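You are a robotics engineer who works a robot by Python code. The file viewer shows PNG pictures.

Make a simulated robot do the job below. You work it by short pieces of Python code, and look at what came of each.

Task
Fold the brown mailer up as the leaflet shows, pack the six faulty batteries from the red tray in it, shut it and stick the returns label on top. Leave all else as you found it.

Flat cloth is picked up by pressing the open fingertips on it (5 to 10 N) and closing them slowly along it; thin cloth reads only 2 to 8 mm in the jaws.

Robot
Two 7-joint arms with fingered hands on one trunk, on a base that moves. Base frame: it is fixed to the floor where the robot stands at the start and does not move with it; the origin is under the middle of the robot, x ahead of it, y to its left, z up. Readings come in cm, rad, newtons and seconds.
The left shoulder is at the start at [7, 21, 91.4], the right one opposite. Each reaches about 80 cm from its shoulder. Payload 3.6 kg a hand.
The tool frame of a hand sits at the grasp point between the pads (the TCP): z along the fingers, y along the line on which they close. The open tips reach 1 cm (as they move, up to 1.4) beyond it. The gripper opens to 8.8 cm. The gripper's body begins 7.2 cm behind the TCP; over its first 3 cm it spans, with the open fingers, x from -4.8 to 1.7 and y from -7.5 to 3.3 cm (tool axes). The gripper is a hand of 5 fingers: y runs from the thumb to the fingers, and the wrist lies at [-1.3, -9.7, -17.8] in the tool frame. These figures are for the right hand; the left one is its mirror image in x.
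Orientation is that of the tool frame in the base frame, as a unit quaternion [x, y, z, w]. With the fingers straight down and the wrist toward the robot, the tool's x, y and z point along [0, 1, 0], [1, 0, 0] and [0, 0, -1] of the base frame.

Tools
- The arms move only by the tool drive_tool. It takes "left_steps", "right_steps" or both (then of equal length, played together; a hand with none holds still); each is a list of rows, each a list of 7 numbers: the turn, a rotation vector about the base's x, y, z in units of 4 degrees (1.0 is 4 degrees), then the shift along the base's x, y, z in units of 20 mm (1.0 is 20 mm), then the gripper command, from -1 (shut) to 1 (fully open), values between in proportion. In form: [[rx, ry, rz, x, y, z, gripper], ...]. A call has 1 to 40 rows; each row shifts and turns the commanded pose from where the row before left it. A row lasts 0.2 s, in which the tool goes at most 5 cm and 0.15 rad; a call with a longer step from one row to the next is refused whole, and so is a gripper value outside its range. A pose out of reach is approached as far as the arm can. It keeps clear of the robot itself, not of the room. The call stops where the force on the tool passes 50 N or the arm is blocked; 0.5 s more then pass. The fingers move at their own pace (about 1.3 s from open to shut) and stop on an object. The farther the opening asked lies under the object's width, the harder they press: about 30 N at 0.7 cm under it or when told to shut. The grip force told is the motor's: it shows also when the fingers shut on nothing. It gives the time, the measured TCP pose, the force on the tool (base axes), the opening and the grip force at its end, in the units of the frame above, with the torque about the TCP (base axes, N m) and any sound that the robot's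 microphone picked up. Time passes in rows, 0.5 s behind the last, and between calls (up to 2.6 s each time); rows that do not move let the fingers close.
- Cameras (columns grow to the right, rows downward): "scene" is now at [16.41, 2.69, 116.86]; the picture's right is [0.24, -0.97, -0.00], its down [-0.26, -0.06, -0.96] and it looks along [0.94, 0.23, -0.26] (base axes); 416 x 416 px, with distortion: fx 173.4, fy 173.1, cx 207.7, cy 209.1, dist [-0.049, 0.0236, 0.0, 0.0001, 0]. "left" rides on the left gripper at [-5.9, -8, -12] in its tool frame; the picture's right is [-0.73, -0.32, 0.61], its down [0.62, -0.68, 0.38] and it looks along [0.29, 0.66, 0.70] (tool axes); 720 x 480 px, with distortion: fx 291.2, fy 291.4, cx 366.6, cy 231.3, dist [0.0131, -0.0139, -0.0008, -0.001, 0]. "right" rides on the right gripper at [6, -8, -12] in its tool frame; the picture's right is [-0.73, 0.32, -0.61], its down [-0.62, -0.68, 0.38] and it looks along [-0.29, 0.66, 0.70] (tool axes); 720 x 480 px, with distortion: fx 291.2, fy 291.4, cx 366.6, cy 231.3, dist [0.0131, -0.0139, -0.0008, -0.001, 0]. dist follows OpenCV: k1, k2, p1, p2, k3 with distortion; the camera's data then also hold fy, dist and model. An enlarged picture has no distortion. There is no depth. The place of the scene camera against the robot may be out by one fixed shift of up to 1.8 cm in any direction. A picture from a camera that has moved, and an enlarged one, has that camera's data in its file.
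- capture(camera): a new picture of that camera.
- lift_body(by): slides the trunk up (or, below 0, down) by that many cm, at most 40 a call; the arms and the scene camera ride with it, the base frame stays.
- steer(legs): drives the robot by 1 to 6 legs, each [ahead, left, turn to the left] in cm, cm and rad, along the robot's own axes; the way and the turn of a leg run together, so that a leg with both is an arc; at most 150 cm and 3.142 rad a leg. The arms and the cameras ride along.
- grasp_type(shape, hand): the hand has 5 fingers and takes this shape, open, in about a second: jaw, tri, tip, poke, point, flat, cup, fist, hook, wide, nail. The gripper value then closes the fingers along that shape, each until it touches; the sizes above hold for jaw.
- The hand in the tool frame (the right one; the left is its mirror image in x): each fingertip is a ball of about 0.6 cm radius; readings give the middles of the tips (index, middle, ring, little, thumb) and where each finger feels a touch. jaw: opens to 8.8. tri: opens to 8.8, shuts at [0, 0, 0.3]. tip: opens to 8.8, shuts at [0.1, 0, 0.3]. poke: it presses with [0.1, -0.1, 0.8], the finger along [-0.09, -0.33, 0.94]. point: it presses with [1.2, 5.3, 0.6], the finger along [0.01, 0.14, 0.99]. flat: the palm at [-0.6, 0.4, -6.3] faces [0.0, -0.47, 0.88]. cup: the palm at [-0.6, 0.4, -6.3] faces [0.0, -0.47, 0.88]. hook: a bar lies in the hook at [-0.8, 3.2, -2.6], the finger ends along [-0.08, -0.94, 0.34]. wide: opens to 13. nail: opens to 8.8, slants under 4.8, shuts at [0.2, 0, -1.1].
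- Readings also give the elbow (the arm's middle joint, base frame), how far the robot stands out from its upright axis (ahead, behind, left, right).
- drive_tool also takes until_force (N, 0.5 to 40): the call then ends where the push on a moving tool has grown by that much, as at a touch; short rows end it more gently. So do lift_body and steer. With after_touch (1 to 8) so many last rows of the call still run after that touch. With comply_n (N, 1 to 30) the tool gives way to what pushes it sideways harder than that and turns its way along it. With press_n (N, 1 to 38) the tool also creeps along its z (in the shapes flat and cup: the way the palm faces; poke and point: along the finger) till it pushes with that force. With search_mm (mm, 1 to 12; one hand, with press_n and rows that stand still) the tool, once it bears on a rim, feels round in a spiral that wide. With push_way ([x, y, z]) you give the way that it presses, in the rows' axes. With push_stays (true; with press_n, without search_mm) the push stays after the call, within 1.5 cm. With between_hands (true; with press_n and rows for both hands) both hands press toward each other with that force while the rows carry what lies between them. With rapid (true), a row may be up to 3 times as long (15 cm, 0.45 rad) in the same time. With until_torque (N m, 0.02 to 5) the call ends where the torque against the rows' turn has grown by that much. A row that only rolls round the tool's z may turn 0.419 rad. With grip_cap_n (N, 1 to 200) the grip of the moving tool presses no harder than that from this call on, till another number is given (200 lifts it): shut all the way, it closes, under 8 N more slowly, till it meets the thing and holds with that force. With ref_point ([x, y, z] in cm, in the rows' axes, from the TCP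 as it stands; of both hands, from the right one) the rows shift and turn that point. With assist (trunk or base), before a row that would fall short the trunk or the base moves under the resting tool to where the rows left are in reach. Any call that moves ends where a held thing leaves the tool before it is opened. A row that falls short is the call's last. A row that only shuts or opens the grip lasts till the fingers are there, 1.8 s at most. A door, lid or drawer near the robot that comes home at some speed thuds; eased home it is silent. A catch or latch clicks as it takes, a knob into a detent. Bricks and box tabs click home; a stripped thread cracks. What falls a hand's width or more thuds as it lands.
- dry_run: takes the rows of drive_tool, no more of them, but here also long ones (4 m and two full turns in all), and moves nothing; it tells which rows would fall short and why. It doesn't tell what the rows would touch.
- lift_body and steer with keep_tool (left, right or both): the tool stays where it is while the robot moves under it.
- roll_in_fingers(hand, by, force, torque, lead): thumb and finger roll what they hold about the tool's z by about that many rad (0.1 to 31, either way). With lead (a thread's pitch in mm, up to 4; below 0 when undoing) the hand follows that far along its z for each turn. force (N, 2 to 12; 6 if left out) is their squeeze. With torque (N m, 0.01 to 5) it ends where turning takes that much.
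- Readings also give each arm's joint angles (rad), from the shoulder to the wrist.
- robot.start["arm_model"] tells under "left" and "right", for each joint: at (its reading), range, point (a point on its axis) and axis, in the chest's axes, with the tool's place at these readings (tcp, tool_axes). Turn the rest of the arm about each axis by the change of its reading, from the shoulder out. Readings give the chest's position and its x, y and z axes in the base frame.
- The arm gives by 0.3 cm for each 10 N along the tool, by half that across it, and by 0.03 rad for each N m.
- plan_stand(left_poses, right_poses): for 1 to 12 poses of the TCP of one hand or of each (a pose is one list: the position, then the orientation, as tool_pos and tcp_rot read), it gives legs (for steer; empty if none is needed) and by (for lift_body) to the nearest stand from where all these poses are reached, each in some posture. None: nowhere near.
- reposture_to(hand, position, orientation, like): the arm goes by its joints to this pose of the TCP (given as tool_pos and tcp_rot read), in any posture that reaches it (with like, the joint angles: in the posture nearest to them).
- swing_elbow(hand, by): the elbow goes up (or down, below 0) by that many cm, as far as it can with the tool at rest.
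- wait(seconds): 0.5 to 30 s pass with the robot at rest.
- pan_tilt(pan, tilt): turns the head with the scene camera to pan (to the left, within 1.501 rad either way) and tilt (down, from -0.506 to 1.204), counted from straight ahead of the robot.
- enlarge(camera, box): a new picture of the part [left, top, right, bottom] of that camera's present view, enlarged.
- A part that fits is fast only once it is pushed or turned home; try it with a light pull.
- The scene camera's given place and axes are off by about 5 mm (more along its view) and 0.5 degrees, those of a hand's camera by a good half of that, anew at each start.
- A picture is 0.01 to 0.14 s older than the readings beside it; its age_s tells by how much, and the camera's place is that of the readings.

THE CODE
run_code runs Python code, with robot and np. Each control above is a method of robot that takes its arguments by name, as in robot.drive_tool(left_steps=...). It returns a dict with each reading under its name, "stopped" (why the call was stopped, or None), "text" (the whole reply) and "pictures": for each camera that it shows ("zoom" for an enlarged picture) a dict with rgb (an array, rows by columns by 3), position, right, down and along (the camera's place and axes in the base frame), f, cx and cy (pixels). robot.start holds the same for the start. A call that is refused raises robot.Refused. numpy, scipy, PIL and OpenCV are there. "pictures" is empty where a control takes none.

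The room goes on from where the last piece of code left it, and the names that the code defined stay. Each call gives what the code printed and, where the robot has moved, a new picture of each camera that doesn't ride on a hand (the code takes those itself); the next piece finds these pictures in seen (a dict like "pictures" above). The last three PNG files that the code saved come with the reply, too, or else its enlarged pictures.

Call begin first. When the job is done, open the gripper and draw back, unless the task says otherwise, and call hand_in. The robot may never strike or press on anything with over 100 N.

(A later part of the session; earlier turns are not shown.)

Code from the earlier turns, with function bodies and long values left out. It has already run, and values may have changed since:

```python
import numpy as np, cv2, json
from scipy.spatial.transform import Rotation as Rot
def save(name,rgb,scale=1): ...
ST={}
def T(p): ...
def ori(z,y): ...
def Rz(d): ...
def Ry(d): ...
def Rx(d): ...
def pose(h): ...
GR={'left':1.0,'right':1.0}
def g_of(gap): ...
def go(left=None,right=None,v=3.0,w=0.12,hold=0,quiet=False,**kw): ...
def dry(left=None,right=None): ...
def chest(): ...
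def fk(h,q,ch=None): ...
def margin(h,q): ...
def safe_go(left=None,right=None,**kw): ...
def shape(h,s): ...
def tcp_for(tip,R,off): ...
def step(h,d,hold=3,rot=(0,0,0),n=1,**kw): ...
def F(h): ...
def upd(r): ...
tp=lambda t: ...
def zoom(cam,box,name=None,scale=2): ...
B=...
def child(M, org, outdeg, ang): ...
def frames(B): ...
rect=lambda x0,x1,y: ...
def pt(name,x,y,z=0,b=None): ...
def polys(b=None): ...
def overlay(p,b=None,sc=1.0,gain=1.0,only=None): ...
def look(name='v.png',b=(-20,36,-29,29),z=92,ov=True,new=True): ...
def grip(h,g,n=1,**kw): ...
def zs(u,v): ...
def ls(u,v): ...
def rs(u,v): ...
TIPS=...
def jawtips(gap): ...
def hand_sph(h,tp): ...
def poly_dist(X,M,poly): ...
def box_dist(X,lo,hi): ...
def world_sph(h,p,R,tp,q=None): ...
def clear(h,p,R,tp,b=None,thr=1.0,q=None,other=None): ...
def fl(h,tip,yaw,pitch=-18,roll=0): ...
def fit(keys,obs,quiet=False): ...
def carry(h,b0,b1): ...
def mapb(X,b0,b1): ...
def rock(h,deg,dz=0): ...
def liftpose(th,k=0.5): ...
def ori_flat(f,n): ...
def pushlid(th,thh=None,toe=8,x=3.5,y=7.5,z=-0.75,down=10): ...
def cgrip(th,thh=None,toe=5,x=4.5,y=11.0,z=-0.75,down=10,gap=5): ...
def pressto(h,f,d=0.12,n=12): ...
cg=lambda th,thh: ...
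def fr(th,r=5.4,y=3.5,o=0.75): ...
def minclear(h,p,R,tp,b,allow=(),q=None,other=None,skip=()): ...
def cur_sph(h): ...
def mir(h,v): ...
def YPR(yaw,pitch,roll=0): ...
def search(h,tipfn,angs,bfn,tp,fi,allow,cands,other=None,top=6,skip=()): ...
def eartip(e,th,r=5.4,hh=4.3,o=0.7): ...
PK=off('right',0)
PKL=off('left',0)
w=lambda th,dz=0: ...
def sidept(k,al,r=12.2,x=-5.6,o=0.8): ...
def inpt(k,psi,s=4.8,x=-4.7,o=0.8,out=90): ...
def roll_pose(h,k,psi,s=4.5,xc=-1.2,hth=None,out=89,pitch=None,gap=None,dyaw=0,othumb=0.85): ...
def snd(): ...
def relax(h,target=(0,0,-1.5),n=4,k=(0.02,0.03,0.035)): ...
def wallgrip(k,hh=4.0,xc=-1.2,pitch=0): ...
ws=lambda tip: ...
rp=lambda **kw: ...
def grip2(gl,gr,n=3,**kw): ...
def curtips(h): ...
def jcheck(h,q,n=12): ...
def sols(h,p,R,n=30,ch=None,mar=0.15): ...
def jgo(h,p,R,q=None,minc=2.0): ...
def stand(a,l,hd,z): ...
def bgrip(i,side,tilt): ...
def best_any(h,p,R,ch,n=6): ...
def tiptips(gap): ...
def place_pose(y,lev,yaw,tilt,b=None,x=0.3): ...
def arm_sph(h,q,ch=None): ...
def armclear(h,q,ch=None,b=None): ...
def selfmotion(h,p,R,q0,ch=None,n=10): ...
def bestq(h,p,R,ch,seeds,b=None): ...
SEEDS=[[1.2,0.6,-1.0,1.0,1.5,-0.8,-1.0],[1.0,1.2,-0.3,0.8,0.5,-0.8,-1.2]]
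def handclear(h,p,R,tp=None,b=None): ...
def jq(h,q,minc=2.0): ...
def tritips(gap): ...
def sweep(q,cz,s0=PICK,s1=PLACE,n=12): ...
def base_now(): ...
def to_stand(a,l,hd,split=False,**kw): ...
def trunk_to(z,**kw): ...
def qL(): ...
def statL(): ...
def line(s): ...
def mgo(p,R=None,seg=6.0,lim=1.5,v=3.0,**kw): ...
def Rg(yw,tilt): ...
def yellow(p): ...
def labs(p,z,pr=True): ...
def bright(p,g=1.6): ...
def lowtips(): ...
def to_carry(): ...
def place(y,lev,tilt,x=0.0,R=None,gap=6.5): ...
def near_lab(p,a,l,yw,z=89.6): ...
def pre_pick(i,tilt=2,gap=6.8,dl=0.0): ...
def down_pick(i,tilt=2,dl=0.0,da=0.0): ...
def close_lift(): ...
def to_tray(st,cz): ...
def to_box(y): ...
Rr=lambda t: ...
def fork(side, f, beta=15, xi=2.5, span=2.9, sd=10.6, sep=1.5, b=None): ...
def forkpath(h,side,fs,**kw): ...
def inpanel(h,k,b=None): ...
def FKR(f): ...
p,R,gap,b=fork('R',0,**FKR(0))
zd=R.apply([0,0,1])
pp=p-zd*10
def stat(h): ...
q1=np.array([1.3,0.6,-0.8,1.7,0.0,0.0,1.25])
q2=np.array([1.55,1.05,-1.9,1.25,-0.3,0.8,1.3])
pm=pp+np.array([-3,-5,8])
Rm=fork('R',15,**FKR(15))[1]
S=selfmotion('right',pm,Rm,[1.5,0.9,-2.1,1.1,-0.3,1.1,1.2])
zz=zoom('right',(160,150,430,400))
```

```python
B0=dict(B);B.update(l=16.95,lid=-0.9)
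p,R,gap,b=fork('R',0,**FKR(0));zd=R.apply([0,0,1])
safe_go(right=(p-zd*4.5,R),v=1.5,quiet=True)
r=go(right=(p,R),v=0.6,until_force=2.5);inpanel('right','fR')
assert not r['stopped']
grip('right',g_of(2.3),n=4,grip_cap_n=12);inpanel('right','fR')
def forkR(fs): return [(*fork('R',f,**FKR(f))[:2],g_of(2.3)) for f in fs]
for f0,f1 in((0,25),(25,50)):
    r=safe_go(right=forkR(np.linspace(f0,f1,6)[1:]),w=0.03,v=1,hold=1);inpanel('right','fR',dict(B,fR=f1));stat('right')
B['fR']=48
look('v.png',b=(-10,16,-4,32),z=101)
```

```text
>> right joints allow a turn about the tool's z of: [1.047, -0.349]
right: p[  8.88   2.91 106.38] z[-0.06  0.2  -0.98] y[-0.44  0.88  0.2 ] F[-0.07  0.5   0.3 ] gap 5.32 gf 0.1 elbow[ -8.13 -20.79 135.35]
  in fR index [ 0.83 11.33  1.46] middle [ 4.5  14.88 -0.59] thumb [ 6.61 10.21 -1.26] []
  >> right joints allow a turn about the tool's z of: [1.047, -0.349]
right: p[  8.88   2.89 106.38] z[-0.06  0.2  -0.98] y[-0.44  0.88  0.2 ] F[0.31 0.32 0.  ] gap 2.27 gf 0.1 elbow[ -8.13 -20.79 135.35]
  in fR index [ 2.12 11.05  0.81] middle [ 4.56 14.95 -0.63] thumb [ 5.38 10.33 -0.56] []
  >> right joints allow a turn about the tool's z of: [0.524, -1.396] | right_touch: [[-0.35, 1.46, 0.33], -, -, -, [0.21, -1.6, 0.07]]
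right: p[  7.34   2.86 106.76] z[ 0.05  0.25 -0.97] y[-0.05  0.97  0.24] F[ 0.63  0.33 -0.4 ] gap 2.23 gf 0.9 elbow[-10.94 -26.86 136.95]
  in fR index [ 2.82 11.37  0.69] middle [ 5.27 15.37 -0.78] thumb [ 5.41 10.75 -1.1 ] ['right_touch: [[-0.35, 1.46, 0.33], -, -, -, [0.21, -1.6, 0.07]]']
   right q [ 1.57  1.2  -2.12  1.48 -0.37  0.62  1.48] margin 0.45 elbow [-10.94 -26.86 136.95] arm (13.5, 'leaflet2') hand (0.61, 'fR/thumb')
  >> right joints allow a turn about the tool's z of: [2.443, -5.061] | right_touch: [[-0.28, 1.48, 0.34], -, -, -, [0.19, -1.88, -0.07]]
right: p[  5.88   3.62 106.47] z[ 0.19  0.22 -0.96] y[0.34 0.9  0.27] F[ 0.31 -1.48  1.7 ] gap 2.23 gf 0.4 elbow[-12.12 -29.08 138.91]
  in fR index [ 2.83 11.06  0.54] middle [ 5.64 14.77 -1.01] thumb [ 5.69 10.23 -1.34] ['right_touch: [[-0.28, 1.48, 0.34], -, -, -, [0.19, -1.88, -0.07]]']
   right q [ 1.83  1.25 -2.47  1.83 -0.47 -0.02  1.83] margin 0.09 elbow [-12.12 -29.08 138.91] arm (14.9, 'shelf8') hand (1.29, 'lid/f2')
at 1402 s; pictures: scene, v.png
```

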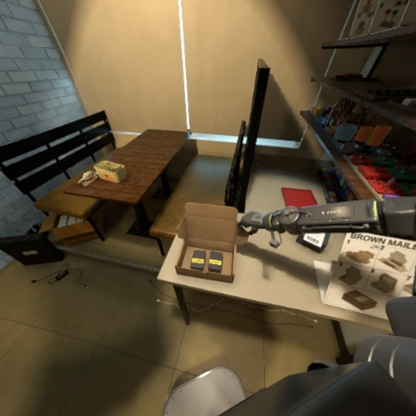

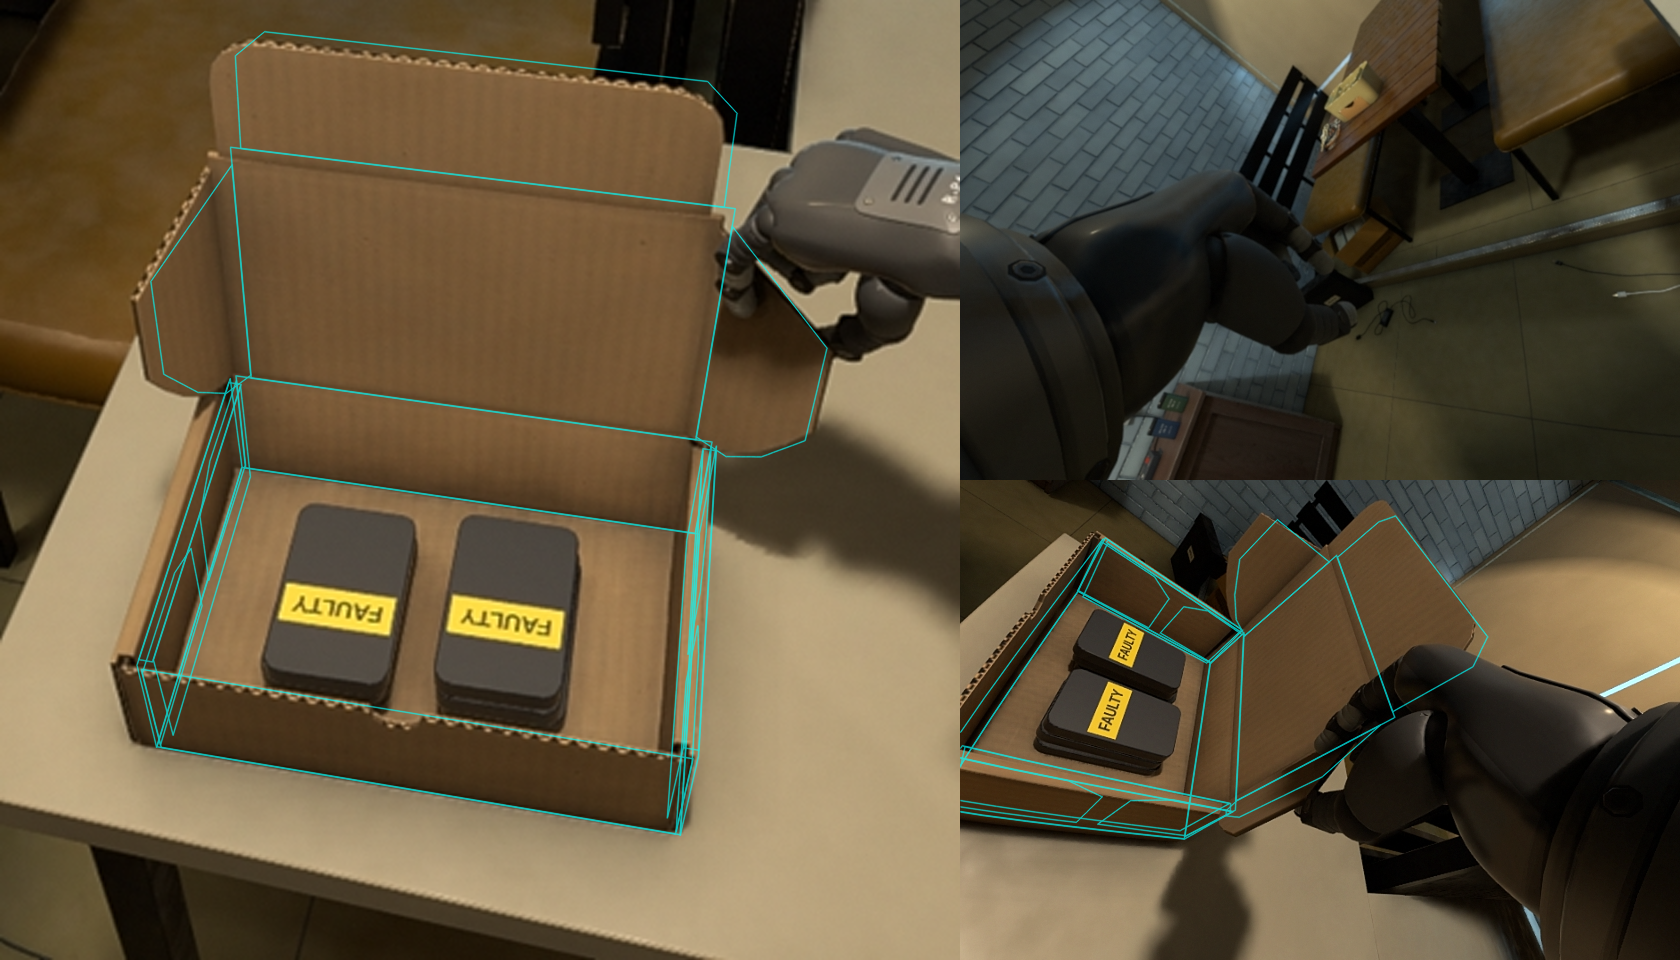

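```python
for f0,f1 in((50,75),(75,102)):
    r=safe_go(right=forkR(np.linspace(f0,f1,6)[1:]),w=0.025,v=1,hold=1);inpanel('right','fR',dict(B,fR=f1));stat('right')
B['fR']=95
look('v.png',b=(-10,16,-4,32),z=101)
```

```text
>> right joints allow a turn about the tool's z of: [0.873, -0.524] | right_touch: [-, -, -, -, [0.51, -1.46, 0.38]]
right: p[  4.83   5.65 106.64] z[ 0.3   0.11 -0.95] y[0.67 0.69 0.29] F[-0.68 -0.77  1.2 ] gap 2.2 gf 0.1 elbow[-11.59 -28.54 136.03]
  in fR index [ 2.66 11.31  1.05] middle [ 5.65 14.83 -0.52] thumb [ 5.47 10.15 -0.57] ['right_touch: [-, -, -, -, [0.51, -1.46, 0.38]]']
   right q [ 1.51  1.25 -2.11  2.05  0.06 -0.67  1.47] margin 0.46 elbow [-11.59 -28.54 136.03] arm (14.2, 'fR0') hand (1.21, 'tuck/f2')
  >> right joints allow a turn about the tool's z of: [0.175, -1.047] | right_touch: [-, -, -, -, [0.53, -1.54, 0.33]]
right: p[  4.7    7.3  106.56] z[ 0.32 -0.07 -0.95] y[0.9  0.32 0.28] F[ 0.96 -2.1  -0.6 ] gap 2.16 gf 0.0 elbow[ -8.43 -21.63 134.48]
  in fR index [ 2.71 11.24  0.75] middle [ 5.73 14.74 -0.79] thumb [ 5.51 10.06 -0.89] ['right_touch: [-, -, -, -, [0.53, -1.54, 0.33]]']
   right q [ 1.42  1.   -2.    2.05  0.21 -1.29  1.72] margin 0.12 elbow [ -8.43 -21.63 134.48] arm (15.4, 'fR0') hand (1.06, 'tuck/f1')
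at 1411 s; pictures: scene, v.png
```

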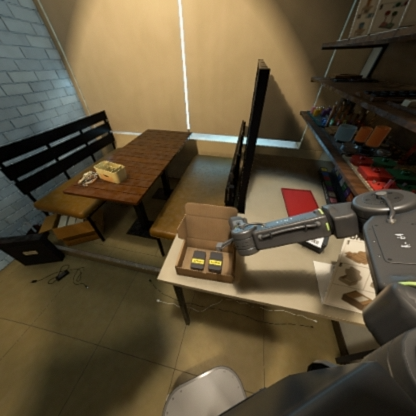

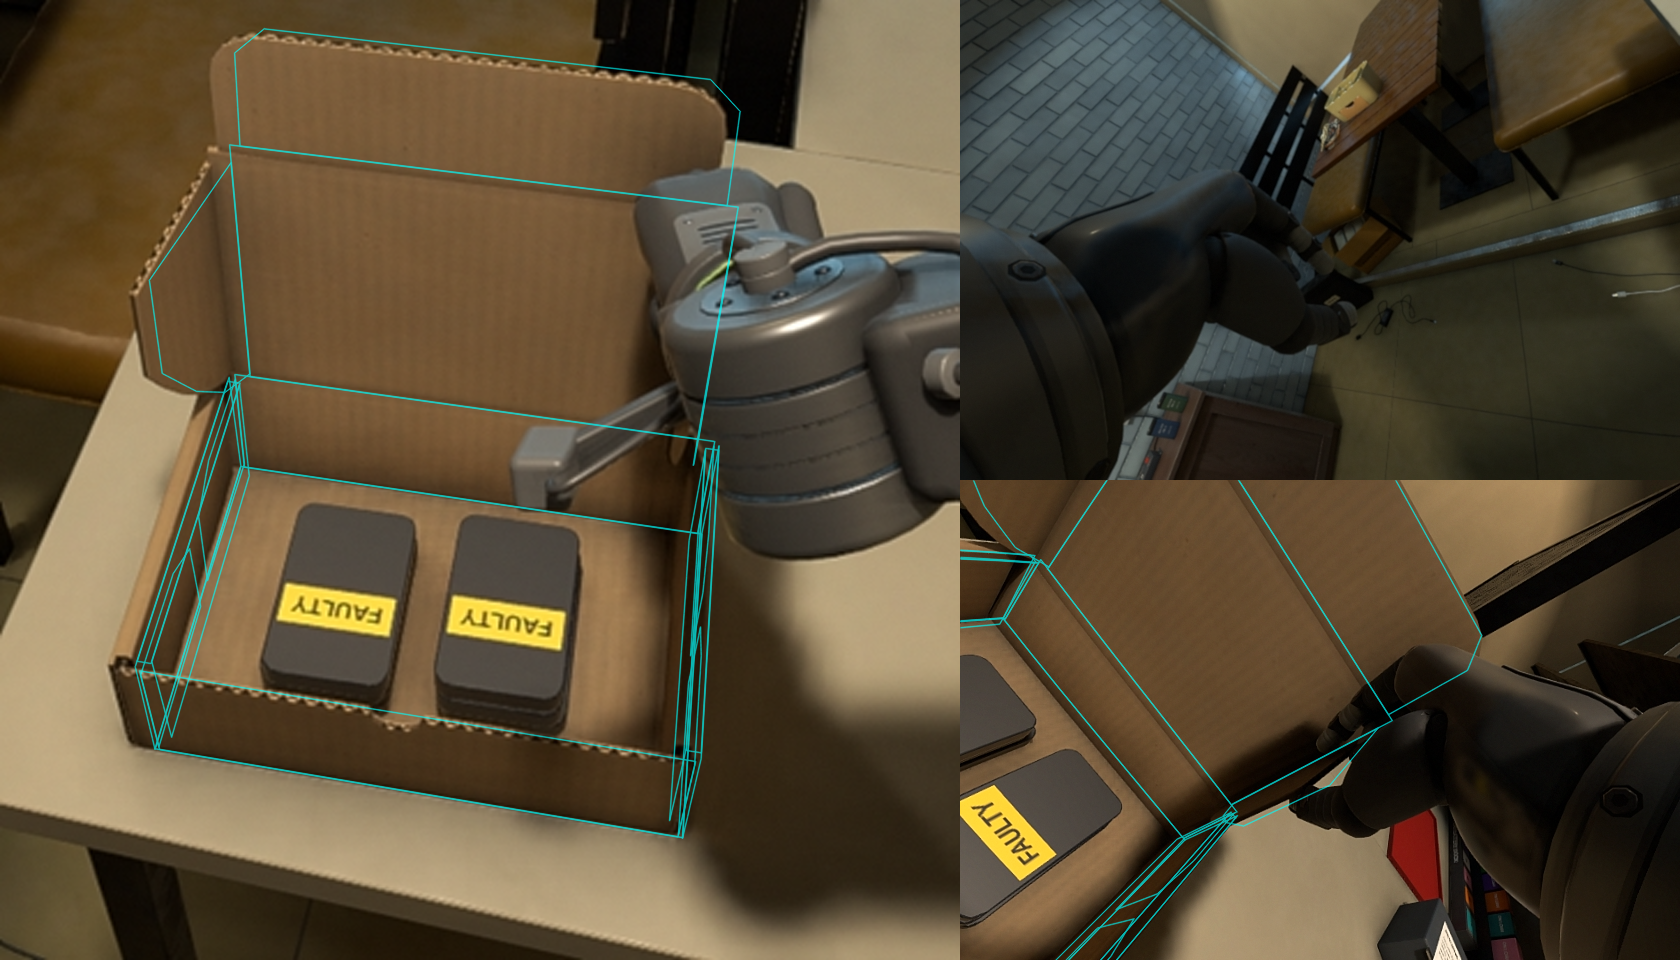

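```python
B.update(l=17.19,lid=0.5)
r=safe_go(right=forkR([96,90,84]),w=0.04,v=1,hold=1)
p0,R0=pose('right');zd=R0.apply([0,0,1])
go(right=(p0-zd*4+[0,-0.5,0],R0),v=0.8,quiet=True);safe_go(right=(p0-zd*7+[-1,-8,0],YPR(50,-5)));stat('right')
B['fR']=70
safe_go(right=([0,-10,116],YPR(55,-5)));stat('right');stat('left')
def sweep2(s0,s1,n=10):
    out={}
    for h in('left','right'):
        q=np.array(ST[h+'_joint angles']);r=[]
        for t in np.linspace(0,1,n):
            ch=stand(*(np.array(s0)*(1-t)+np.array(s1)*t),chest()[0][2]);p,R,_,_=fk(h,q,ch)
            r+= [armclear(h,q,ch),minclear(h,p,Rot.from_matrix(R),curtips(h),B)]
        out[h]=min(r)
    return out
print(sweep2(base_now(),(-62,14.5,32)),sweep2((-62,14.5,32),(-62,14.5,2.5)))
```

```text
>> right joints allow a turn about the tool's z of: [0.524, -0.873] | right_touch: [-, -, -, -, [0.51, -1.67, 0.28]]
right: p[  4.54   6.52 106.36] z[ 0.33  0.05 -0.94] y[0.76 0.57 0.3 ] F[ 0.81 -1.09 -0.1 ] gap 2.4 gf 0.1 elbow[-11.02 -26.5  135.03]
   right off by [ 0.15  0.24 -0.14] 0.3 deg
  >> right joints allow a turn about the tool's z of: [1.047, -2.269]
right: p[  1.45  -2.06 112.85] z[ 0.06  0.06 -1.  ] y[0.64 0.76 0.09] F[0.59 0.74 0.9 ] gap 2.15 gf 0.0 elbow[-19.4  -35.89 137.2 ]
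   right off by [ 0.25 -0.2  -0.1 ] 0.2 deg
   right q [ 1.78  1.6  -2.08  2.16  1.09 -0.64  0.46] margin 0.35 elbow [-19.4  -35.89 137.2 ] arm (18.2, 'shelf4') hand (8.08, 'tuck/f1')
  >> right joints allow a turn about the tool's z of: [1.222, -1.396]
right: p[  0.17  -9.87 116.27] z[ 0.05  0.07 -1.  ] y[0.57 0.82 0.09] F[-0.82 -0.08 -0.7 ] gap 2.15 gf 0.0 elbow[-26.77 -39.75 135.71]
   right off by [0.17 0.13 0.27] 0.3 deg
   right q [ 1.8   1.89 -1.93  2.16  1.53 -0.76 -0.15] margin 0.35 elbow [-26.77 -39.75 135.71] arm (16.7, 'shelf1') hand (9, '')
   left q [-0.59  0.85  0.57  2.46  0.63 -1.08  0.35] margin 0.05 elbow [-79.68  40.41 120.92] arm (55.1, 'table0') hand (9, '')
{'left': (9, ''), 'right': (9, '')} {'left': (9, ''), 'right': (9, '')}
at 1418 s; pictures: scene
```

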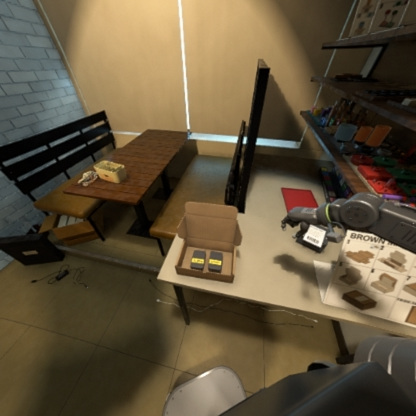

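```python
print(PK,PKL)
def supportL(s=11.0,y=2.0,psi=10,eps=8,roll=0,d=0.0,b=None):
    b=b or B;Q=Rz(b['yaw']-psi)*Ry(-eps)*Rx(roll);R=ori(Q.apply([1,0,0]),Q.apply([0,1,0]))
    return tcp_for(pt('lid',s,y,0.78+d,b),R,mir('left',TIPS['poke'][0])),R
def pullR(t,x=4.8,y=-3.0,yaw=25,d=0.0,b=None):
    b=dict(b or B,tuck=t);R=YPR(b['yaw']+yaw,np.interp(t,[0,100],[5,-15]))
    return tcp_for(pt('tuck',x,y,-0.78-d,b),R,TIPS['poke'][0]),R
for psi,roll in((10,0),(20,0),(10,-25),(20,-25),(20,25)):
    pL,RL=supportL(psi=psi,roll=roll);print('psi',psi,'roll',roll)
    for t in(0,60,104):
        b=dict(B,tuck=t);pR,RR=pullR(t)
        print('   ',t,'L:',clear('left',pL,RL,TIPS['poke'],b,thr=1.5),'| R:',clear('right',pR,RR,TIPS['poke'],b,thr=1.5,other=('left',pL,RL,TIPS['poke'])))
    for st in[(-52,15,2.5,130),(-58,14.7,2.5,130),(-58,14.7,2.5,136)]:
        print('      ',st,bestq('left',pL,RL,stand(*st),SEEDS+[[0.5,0.4,0,1.5,-1.5,0.5,0]])[1:],[bestq('right',*pullR(t),stand(*st),SEEDS)[1] for t in(0,104)])
```

```text
[0.08 0.79 0.36] [-0.13  0.61  0.42]
psi 10 roll 0
    0 L: lid/f0:0.1 | R: tuck/f0:0.1 tuck/thumb:1.4
    60 L: lid/f0:0.1 | R: tuck/f0:0.1
    104 L: lid/f0:0.1 tuck/thumb:1.3 | R: tuck/f0:0.1
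       (-52, 15, 2.5, 130) (0.23, (4.0, 'front0'), array([ 0.3 , -0.16, -0.7 ,  1.34,  1.57,  1.19,  0.01])) [0.52, 0.55]
       (-58, 14.7, 2.5, 130) (0.2, (4.0, 'front0'), array([ 0.5 , -0.2 , -0.67,  1.06,  1.62,  1.16,  0.13])) [0.5, 0.66]
       (-58, 14.7, 2.5, 136) (0.18, (4.0, 'front0'), array([ 0.59, -0.21, -0.81,  0.74, -1.49, -1.24, -2.74])) [0.59, 0.7]
psi 20 roll 0
    0 L: lid/f0:0.1 | R: tuck/f0:0.1 tuck/thumb:1.4
    60 L: lid/f0:0.1 | R: tuck/f0:0.1
    104 L: lid/f0:0.1 tuck/thumb:1.4 | R: tuck/f0:0.1
       (-52, 15, 2.5, 130) (0.37, (4.5, 'front0'), array([ 0.29, -0.03, -0.75,  1.48,  1.7 ,  1.05, -0.01])) [0.52, 0.55]
       (-58, 14.7, 2.5, 130) (0.34, (4.5, 'front0'), array([ 0.51, -0.02, -0.82,  1.22,  1.81,  1.07,  0.11])) [0.5, 0.66]
       (-58, 14.7, 2.5, 136) (0.31, (4.5, 'front0'), array([ 0.54, -0.05, -0.91,  0.96,  1.74,  1.1 ,  0.37])) [0.59, 0.7]
psi 10 roll -25
    0 L: lid/f0:0.1 | R: tuck/f0:0.1 tuck/thumb:1.4
    60 L: lid/f0:0.1 | R: tuck/f0:0.1
    104 L: lid/f0:0.1 tuck/thumb:-0.5 | R: tuck/f0:0.1 other/f0:1.5
       (-52, 15, 2.5, 130) (0.01, (8.1, 'front0'), array([ 0.39, -0.06, -0.83,  1.51, -1.11, -1.32, -2.99])) [0.52, 0.55]
       (-58, 14.7, 2.5, 130) (0.1, (8.1, 'front0'), array([ 0.56, -0.09, -0.82,  1.25, -1.02, -1.25, -2.9 ])) [0.5, 0.66]
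       (-58, 14.7, 2.5, 136) (0.26, (8.1, 'front0'), array([ 0.53, -0.14, -0.79,  1.03, -1.16, -1.15, -2.71])) [0.59, 0.7]
psi 20 roll -25
    0 L: lid/f0:0.1 | R: tuck/f0:0.1 tuck/thumb:1.4
    60 L: lid/f0:0.1 | R: tuck/f0:0.1
    104 L: lid/f0:0.1 tuck/thumb:-0.2 | R: tuck/f0:0.1
       (-52, 15, 2.5, 130) (0.08, (8.5, 'front0'), array([ 0.52,  0.17, -1.05,  1.63, -0.84, -1.33, -2.92])) [0.52, 0.55]
       (-58, 14.7, 2.5, 130) (0.17, (8.5, 'front0'), array([ 0.69,  0.14, -1.09,  1.39, -0.74, -1.25, -2.82])) [0.5, 0.66]
       (-58, 14.7, 2.5, 136) (0.39, (8.5, 'front0'), array([ 0.49, -0.01, -0.84,  1.2 ,  2.08,  1.  ,  0.37])) [0.59, 0.7]
psi 20 roll 25
    0 L: front/wrist:0.4 lid/f0:0.1 | R: tuck/f0:0.1 tuck/thumb:1.4
    60 L: front/wrist:0.4 lid/f0:0.1 | R: tuck/f0:0.1
    104 L: front/wrist:0.4 lid/f0:0.1 tuck/f0:1.2 | R: tuck/f0:0.1
       (-52, 15, 2.5, 130) (0.16, (0.8, 'front0'), array([ 0.15, -0.24, -0.39,  1.32,  0.87,  0.79,  0.13])) [0.52, 0.55]
       (-58, 14.7, 2.5, 130) (0.27, (0.8, 'front0'), array([ 0.45, -0.13, -0.6 ,  1.03,  1.18,  0.96,  0.13])) [0.5, 0.66]
       (-58, 14.7, 2.5, 136) (0.25, (0.8, 'front0'), array([ 0.57, -0.15, -0.79,  0.64,  1.25,  1.16,  0.39])) [0.59, 0.7]
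at 1418 s; pictures: none, as the robot has not moved
```

```python
to_stand(-62,14.5,32);to_stand(-62,14.5,2.5)
upd(robot.pan_tilt(pan=0.0,tilt=0.75))
shape('left','poke');shape('right','poke');print(ST['left_fingertips'],ST['right_fingertips'],GR)
trunk_to(133)
SUP=dict(psi=22,roll=-5)
pL,RL=supportL(**SUP);pl0=pL+np.array([-16,2,2])
S=selfmotion('left',pl0,RL,[0.4,0,-0.8,1.5,1.75,1.05,0.05]);S.sort(key=lambda q:-margin('left',q))
for q in S[:3]: print(np.round(q,2),round(margin('left',q),2),jcheck('left',q,24))
qa=np.array(ST['left_joint angles'])
for t in np.linspace(0,1,6): print(np.round(fk('left',qa*(1-t)+S[0]*t)[0],1))
SL=S[0]
pR,RR=pullR(0,d=1.5);pr0=pR+np.array([-6,-6,10])
S=selfmotion('right',pr0,RR,[1.2,0.8,-1.3,1.3,0.8,-1.0,0.5]);S.sort(key=lambda q:-margin('right',q))
for q in S[:3]: print(np.round(q,2),round(margin('right',q),2),jcheck('right',q,24))
stat('right');print(pose('right')[0])
```

```text
base [-61.87  14.66  32.35] chest [-61.87  14.77 138.32] stopped None
base [-61.99  14.22   2.09] chest [-61.87  14.21 138.24] stopped None
[[-0.2, 0.05, 0.25], [0.82, -0.32, -3.88], [2.05, -0.62, -4.58], [3.14, -0.65, -5.2], [-0.55, -0.3, -3.53]] [[0.23, 0.47, 0.42], [-0.74, -0.37, -3.52], [-2.12, -0.6, -4.34], [-3.15, -0.73, -4.72], [0.94, 0.1, -3.25]] {'left': 1.0, 'right': 1.0}
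chest [-61.86  14.25 133.03] None
[ 0.05  0.06 -0.69  1.77  1.72  0.97 -0.04] 0.44 (8.57, 'front/f3')
[-0.02 -0.03 -0.59  1.77  1.63  0.85 -0.06] 0.37 (8.57, 'front/f3')
[ 0.13  0.15 -0.8   1.77  1.8   1.09 -0.02] 0.32 (8.57, 'front/f3')
[-24.1  53.3 110.2]
[-19.8  44.1 108.1]
[-16.   36.9 109.9]
[-12.7  32.3 111.7]
[-10.1  27.9 111. ]
[ -9.3  21.3 108.1]
[ 2.01  0.32 -2.06  1.08  1.98 -0.95  0.23] 0.47 (8.68, 'tuck/f0')
[ 1.95  0.35 -1.92  1.08  1.84 -1.01  0.26] 0.4 (8.77, 'tuck/f0')
[ 2.07  0.29 -2.2   1.08  2.12 -0.88  0.19] 0.37 (8.59, 'tuck/f0')
   right q [ 1.8   1.89 -1.92  2.16  1.53 -0.76 -0.15] margin 0.35 elbow [-59.56 -36.7  129.75] arm (20.0, 'bottle8') hand (9, '')
[-21.45 -24.22 110.96]
at 1428 s; pictures: scene
```

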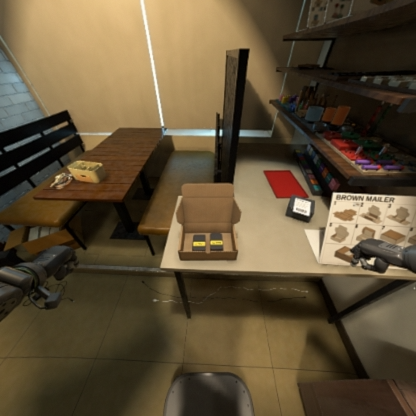

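```python
jgo('left',pl0+[-3,0,0],RL,SL,3)
pr0=pR+np.array([-14,-8,9])
S=selfmotion('right',pr0,RR,[1.2,0.8,-1.3,1.3,0.8,-1.0,0.5]);S=[q for q in S if margin('right',q)>0.15];S.sort(key=lambda q:abs(q[2]+1.6))
print(S[0]);jgo('right',pr0,RR,S[0],3)
to_stand(-55,14.7,2.5);stat('left');stat('right')
look('v.png',b=(-10,16,-1,35),z=101)
```

```text
jgo [ 0.05  0.06 -0.69  1.77  1.72  0.97 -0.04] clear (8.57, 'front/f3')
Traceback (most recent call last):
  File "code163", line 1, in <module>
    jgo('left',pl0+[-3,0,0],RL,SL,3)
    ~~~^^^^^^^^^^^^^^^^^^^^^^^^^^^^^
  File "code100", line 15, in jgo
    return repost(h,p,R,like=q)
  File "code13", line 5, in repost
    r=upd(robot.reposture_to(**kw));extra(r);show([h]);print('   q',ST[h+'_joint angles']);return r
          ~~~~~~~~~~~~~~~~~~^^^^^^
Refused: it found no way there; nothing moved
at 1428 s; pictures: scene
```

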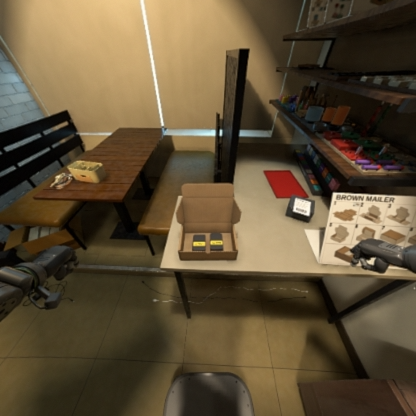

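```python
SUP=dict(psi=27,roll=-5)
pL,RL=supportL(**SUP)
for t in(0,104): print(clear('left',pL,RL,TIPS['poke'],dict(B,tuck=t),thr=1.8))
pl0=pL+np.array([-14,9,5])
S=selfmotion('left',pl0,RL,[0.4,0,-0.8,1.5,1.75,1.05,0.05]);S.sort(key=lambda q:-margin('left',q))
for q in S[:3]: print(np.round(q,2),round(margin('left',q),2),jcheck('left',q,24))
jgo('left',pl0,RL,S[0],3)
print(dry(left=[(pL+[-8,1,0],RL),(pL,RL)])['text'])
```

```text
lid/f0:0.1 lid/f1:1.6
lid/f0:0.1 lid/f1:1.6 tuck/thumb:1.1
[ 0.06  0.25 -0.55  1.93  2.01  0.81 -0.16] 0.58 (9, '')
[ 0.    0.14 -0.44  1.93  1.98  0.69 -0.24] 0.54 (9, '')
[ 0.13  0.35 -0.66  1.93  2.04  0.93 -0.09] 0.49 (9, '')
jgo [ 0.06  0.25 -0.55  1.93  2.01  0.81 -0.16] clear (9, '')
left: p[ -7.33  28.26 111.12] z[ 0.9  -0.41  0.14] y[ 0.43  0.9  -0.09] F[ 0.5   0.07 -1.1 ] gap 0.04 gf 0.1 elbow[-40.78  52.48 111.78]
   q [0.62, 0.654, -1.295, 1.941, -0.88, -1.384, -2.909]
every row is in reach
left fingertips at the last pose, as now bent (base frame): [[73.1, 11.6, 106.4], [70.6, 8.4, 104.9], [70.6, 7.7, 103.5], [70.4, 7.2, 102.4], [70.7, 8.6, 106.2]]
every row is in reach
left fingertips at the last pose, as now bent (base frame): [[73.1, 11.6, 106.4], [70.6, 8.4, 104.9], [70.6, 7.7, 103.5], [70.4, 7.2, 102.4], [70.7, 8.6, 106.2]]
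at 1431 s; pictures: scene
```

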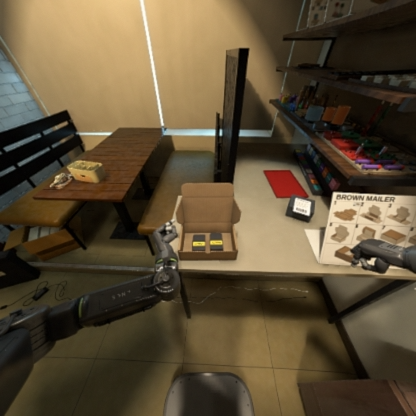

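```python
pR,RR=pullR(0,d=1.5);pr0=pR+np.array([-12,-8,9])
S=selfmotion('right',pr0,RR,[1.2,0.8,-1.3,1.3,0.8,-1.0,0.5]);S=[q for q in S if margin('right',q)>0.15];S.sort(key=lambda q:abs(q[2]+1.6))
print(S[0]);jgo('right',pr0,RR,S[0],3)
to_stand(-58,14.6,2.3);stat('left');stat('right')
print(dry(left=[(pL+[-8,1,0],RL),(pL,RL)])['text'][:200])
print(dry(right=[(pR+[0,0,6],RR),(pR,RR)]+[pullR(t) for t in range(10,106,10)])['text'][:200])
look('v.png',b=(-10,16,-1,35),z=101)
```

```text
[ 1.84  0.59 -1.66  1.49  1.53 -1.15  0.5 ]
jgo [ 1.84  0.59 -1.66  1.49  1.53 -1.15  0.5 ] clear (9, '')
right: p[ -1.38   6.3  124.17] z[-0.08 -0.04 -1.  ] y[ 0.88  0.46 -0.09] F[-0.5  -0.39 -0.2 ] gap 0.0 gf 0.0 elbow[-27.71 -20.56 139.93]
   q [1.84, 0.604, -1.651, 1.51, 1.524, -1.161, 0.508]
base [-57.94  14.27   2.44] chest [-57.77  14.72 132.95] stopped None
   left q [ 0.62  0.66 -1.3   1.95 -0.88 -1.39 -2.91] margin 0.03 elbow [-36.95  53.13 112.45] arm (16.0, 'front0') hand (5.82, 'fL/f0')
   right q [ 1.84  0.6  -1.65  1.51  1.52 -1.16  0.51] margin 0.25 elbow [-23.63 -19.87 139.77] arm (26.2, 'tuck0') hand (9, '')
every row is in reach
left fingertips at the last pose, as now bent (base frame): [[73.4, 11.6, 106.2], [70.9, 8.4, 104.7], [70.9, 7.7, 103.3], [70.7, 7.3, 102.3], [71.0, 8.6, 106.0]]
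every row is in reach
left fingertips at the last pose, as now bent (base frame): [[73.4, 11.6, 106.2], [70.9, 8.4, 104.7], [70.9, 7.7, 103.3], [70.7, 7.3, 102.3], [71.0, 8.6, 106.0]]
every row is in reach
right fingertips at the last pose, as now bent (base frame): [[76.7, 6.2, 110.3], [77.9, 5.0, 114.2], [79.2, 4.8, 114.9], [80.4, 4.7, 115.4], [76.6, 5.0, 113.7]]
every row is in reach
right fingertips at the last pose, as now bent (base frame): [[76.7, 6.2, 110.3], [77.9, 5.0, 114.2], [79.2, 4.8, 114.9], [80.4, 4.7, 115.4], [76.6, 5.0, 113.7]]
at 1436 s; pictures: scene, v.png
```

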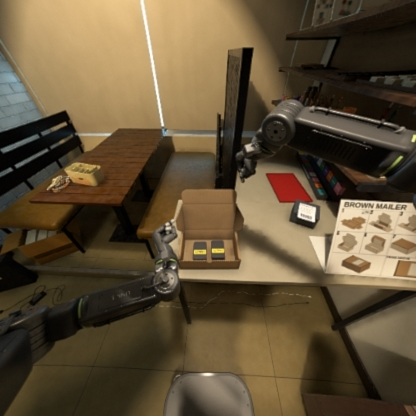

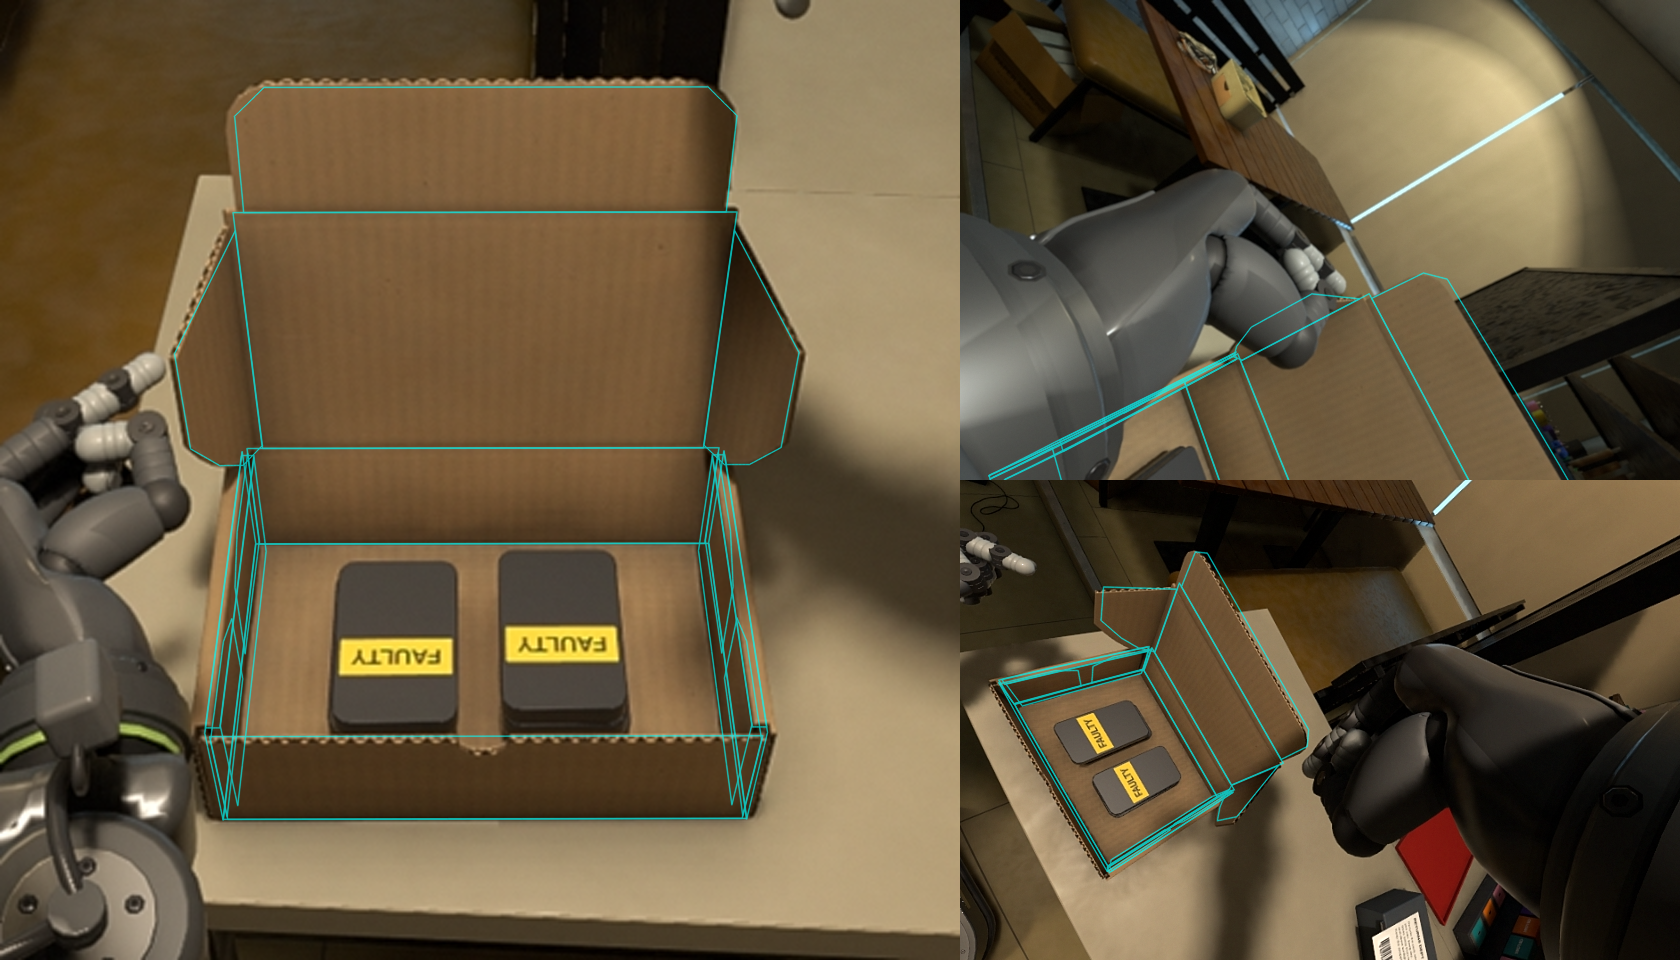

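```python
safe_go(left=(pL+[-10,0,1.5],RL),v=1.5);stat('left')
safe_go(left=(pL+[-1.5,0,0],RL),v=1.2,until_force=3);stat('left')
r=safe_go(left=(pL,RL),v=0.3,until_force=1.5);inpanel('left','lid')
safe_go(right=[(pR+[0,-2,6],RR),(pR,RR)],v=1.5);stat('right');inpanel('right','tuck')
look('v.png',b=(-10,16,-1,35),z=104)
```

```text
>> left joints allow a turn about the tool's z of: [0.175, -2.618]
left: p[ -3.18  19.18 107.53] z[ 0.9  -0.41  0.14] y[ 0.42  0.9  -0.08] F[-0.81  1.09 -0.3 ] gap 0.04 gf 0.0 elbow[-38.26  43.06 105.93]
   left q [ 0.45  0.29 -1.16  1.69 -1.11 -1.31 -3.  ] margin -0.0 elbow [-38.26  43.06 105.93] arm (13.9, 'front0') hand (6.11, 'front/palm')
  >> left joints allow a turn about the tool's z of: [0.873, -2.269]
left: p[  5.2   19.36 106.1 ] z[ 0.9  -0.41  0.14] y[ 0.43  0.9  -0.09] F[-0.1   0.28  0.3 ] gap 0.04 gf 0.0 elbow[-33.72  39.78 108.32]
   left q [ 0.59  0.18 -1.12  1.33 -1.07 -1.15 -2.86] margin 0.14 elbow [-33.72  39.78 108.32] arm (6.4, 'front0') hand (1.94, 'lid/f0')
  >> left joints allow a turn about the tool's z of: [1.047, -2.269]
left: p[  6.61  19.26 106.03] z[ 0.9  -0.41  0.14] y[ 0.42  0.9  -0.08] F[-0.06 -0.13  0.3 ] gap 0.04 gf 0.1 elbow[-32.91  39.3  108.7 ]
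  in lid index [10.85  1.74  1.21] middle [9.17 3.13 4.89] thumb [10.57  3.18  4.73] []
  >> right joints allow a turn about the tool's z of: [1.047, -0.524]
right: p[ 10.58  14.26 115.24] z[-0.08 -0.04 -1.  ] y[ 0.88  0.46 -0.09] F[-0.16  0.16 -0.1 ] gap 0.0 gf 0.0 elbow[-19.24  -8.57 134.77]
   right q [ 1.63  0.23 -1.67  0.95  1.49 -1.    0.34] margin 0.41 elbow [-19.24  -8.57 134.77] arm (14.0, 'tuck0') hand (1.22, 'tuck/f0')
  in tuck index [ 5.02 -3.24 -1.9 ] middle [ 9.19 -4.13 -2.19] thumb [ 8.65 -2.98 -1.64] []
at 1446 s; pictures: scene, v.png
```

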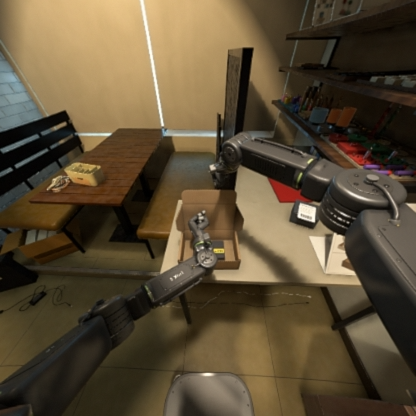

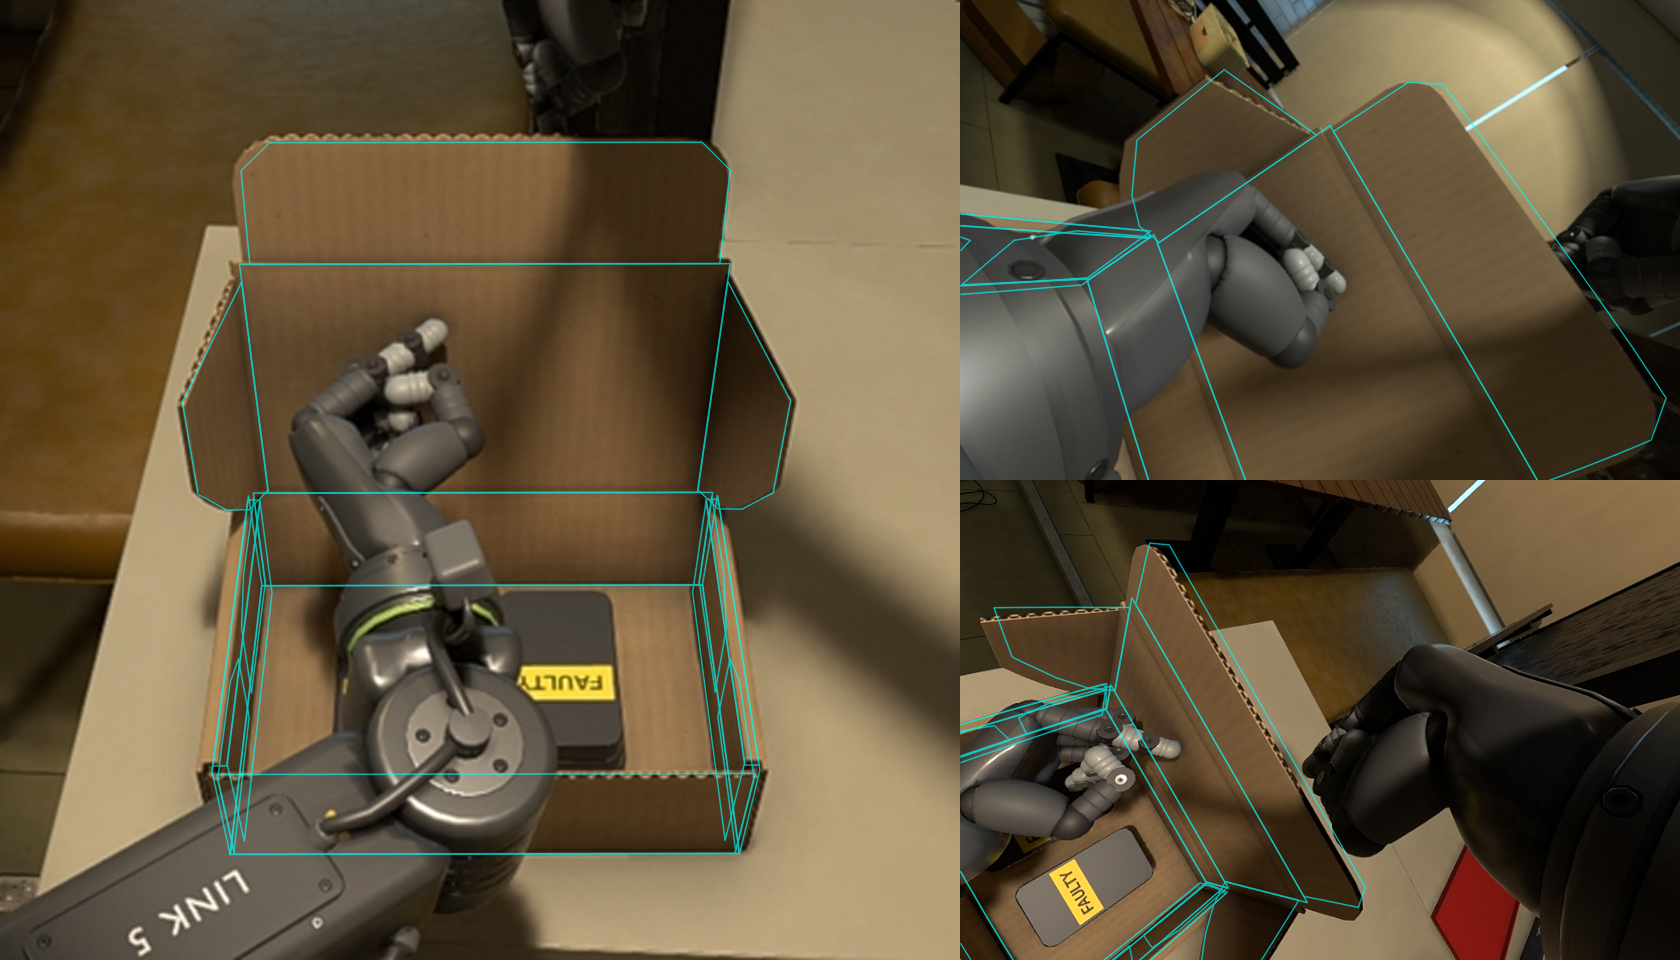

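```python
step('left',Rz(B['yaw']).apply([0.5,0,0.25]));inpanel('left','lid')
for ts in([0,8,16],[24,32],[41,50]):
    r=safe_go(right=[pullR(t) for t in ts],v=0.4,hold=2,quiet=True);print(ts[-1],'FR',F('right'),'FL',F('left'));inpanel('right','tuck',dict(B,tuck=ts[-1]));inpanel('left','lid')
B['tuck']=48
look('v.png',b=(-10,16,-1,35),z=104)
```

```text
in lid index [11.39  1.62  0.59] middle [9.68 3.06 4.28] thumb [11.09  3.12  4.13] []
16 FR [ 2.85 -0.55  0.73] FL [-4.59  1.14  0.34]
  in tuck index [ 4.93 -2.93 -0.82] middle [ 9.03 -4.09 -1.84] thumb [ 8.64 -2.92 -1.19] ['left_touch: [[-0.41, 0.1, 0.86], -, -, -, -]', 'right_touch: [[0.27, -0.24, 0.48], -, -, -, -]']
  in lid index [11.38  1.68  1.06] middle [9.55 3.23 4.53] thumb [10.92  3.24  4.19] ['left_touch: [[-0.41, 0.1, 0.86], -, -, -, -]', 'right_touch: [[0.27, -0.24, 0.48], -, -, -, -]']
32 FR [2.94 1.32 0.62] FL [-4.02 -0.96 -0.48]
  in tuck index [ 5.16 -3.12 -0.54] middle [ 8.76 -4.2  -2.56] thumb [ 8.56 -3.02 -1.85] ['left_touch: [[-0.38, 0.6, 0.99], -, -, -, -]', 'right_touch: [[0.36, -0.26, 0.38], -, -, -, -]']
  in lid index [11.32  1.97  0.54] middle [9.68 3.1  4.45] thumb [11.01  3.14  4.29] ['left_touch: [[-0.38, 0.6, 0.99], -, -, -, -]', 'right_touch: [[0.36, -0.26, 0.38], -, -, -, -]']
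50 FR [3.23 0.68 2.45] FL [-3.89 -0.37 -1.52]
  in tuck index [ 5.32 -3.31 -0.9 ] middle [ 8.18 -4.44 -3.87] thumb [ 8.18 -3.24 -3.16] ['left_touch: [[-0.42, 0.42, 0.94], -, -, -, -]', 'right_touch: [[0.38, -0.45, 0.28], -, -, -, -]']
  in lid index [11.35  1.7   0.7 ] middle [9.63 3.15 4.46] thumb [10.97  3.18  4.3 ] ['left_touch: [[-0.42, 0.42, 0.94], -, -, -, -]', 'right_touch: [[0.38, -0.45, 0.28], -, -, -, -]']
at 1454 s; pictures: scene, v.png
```

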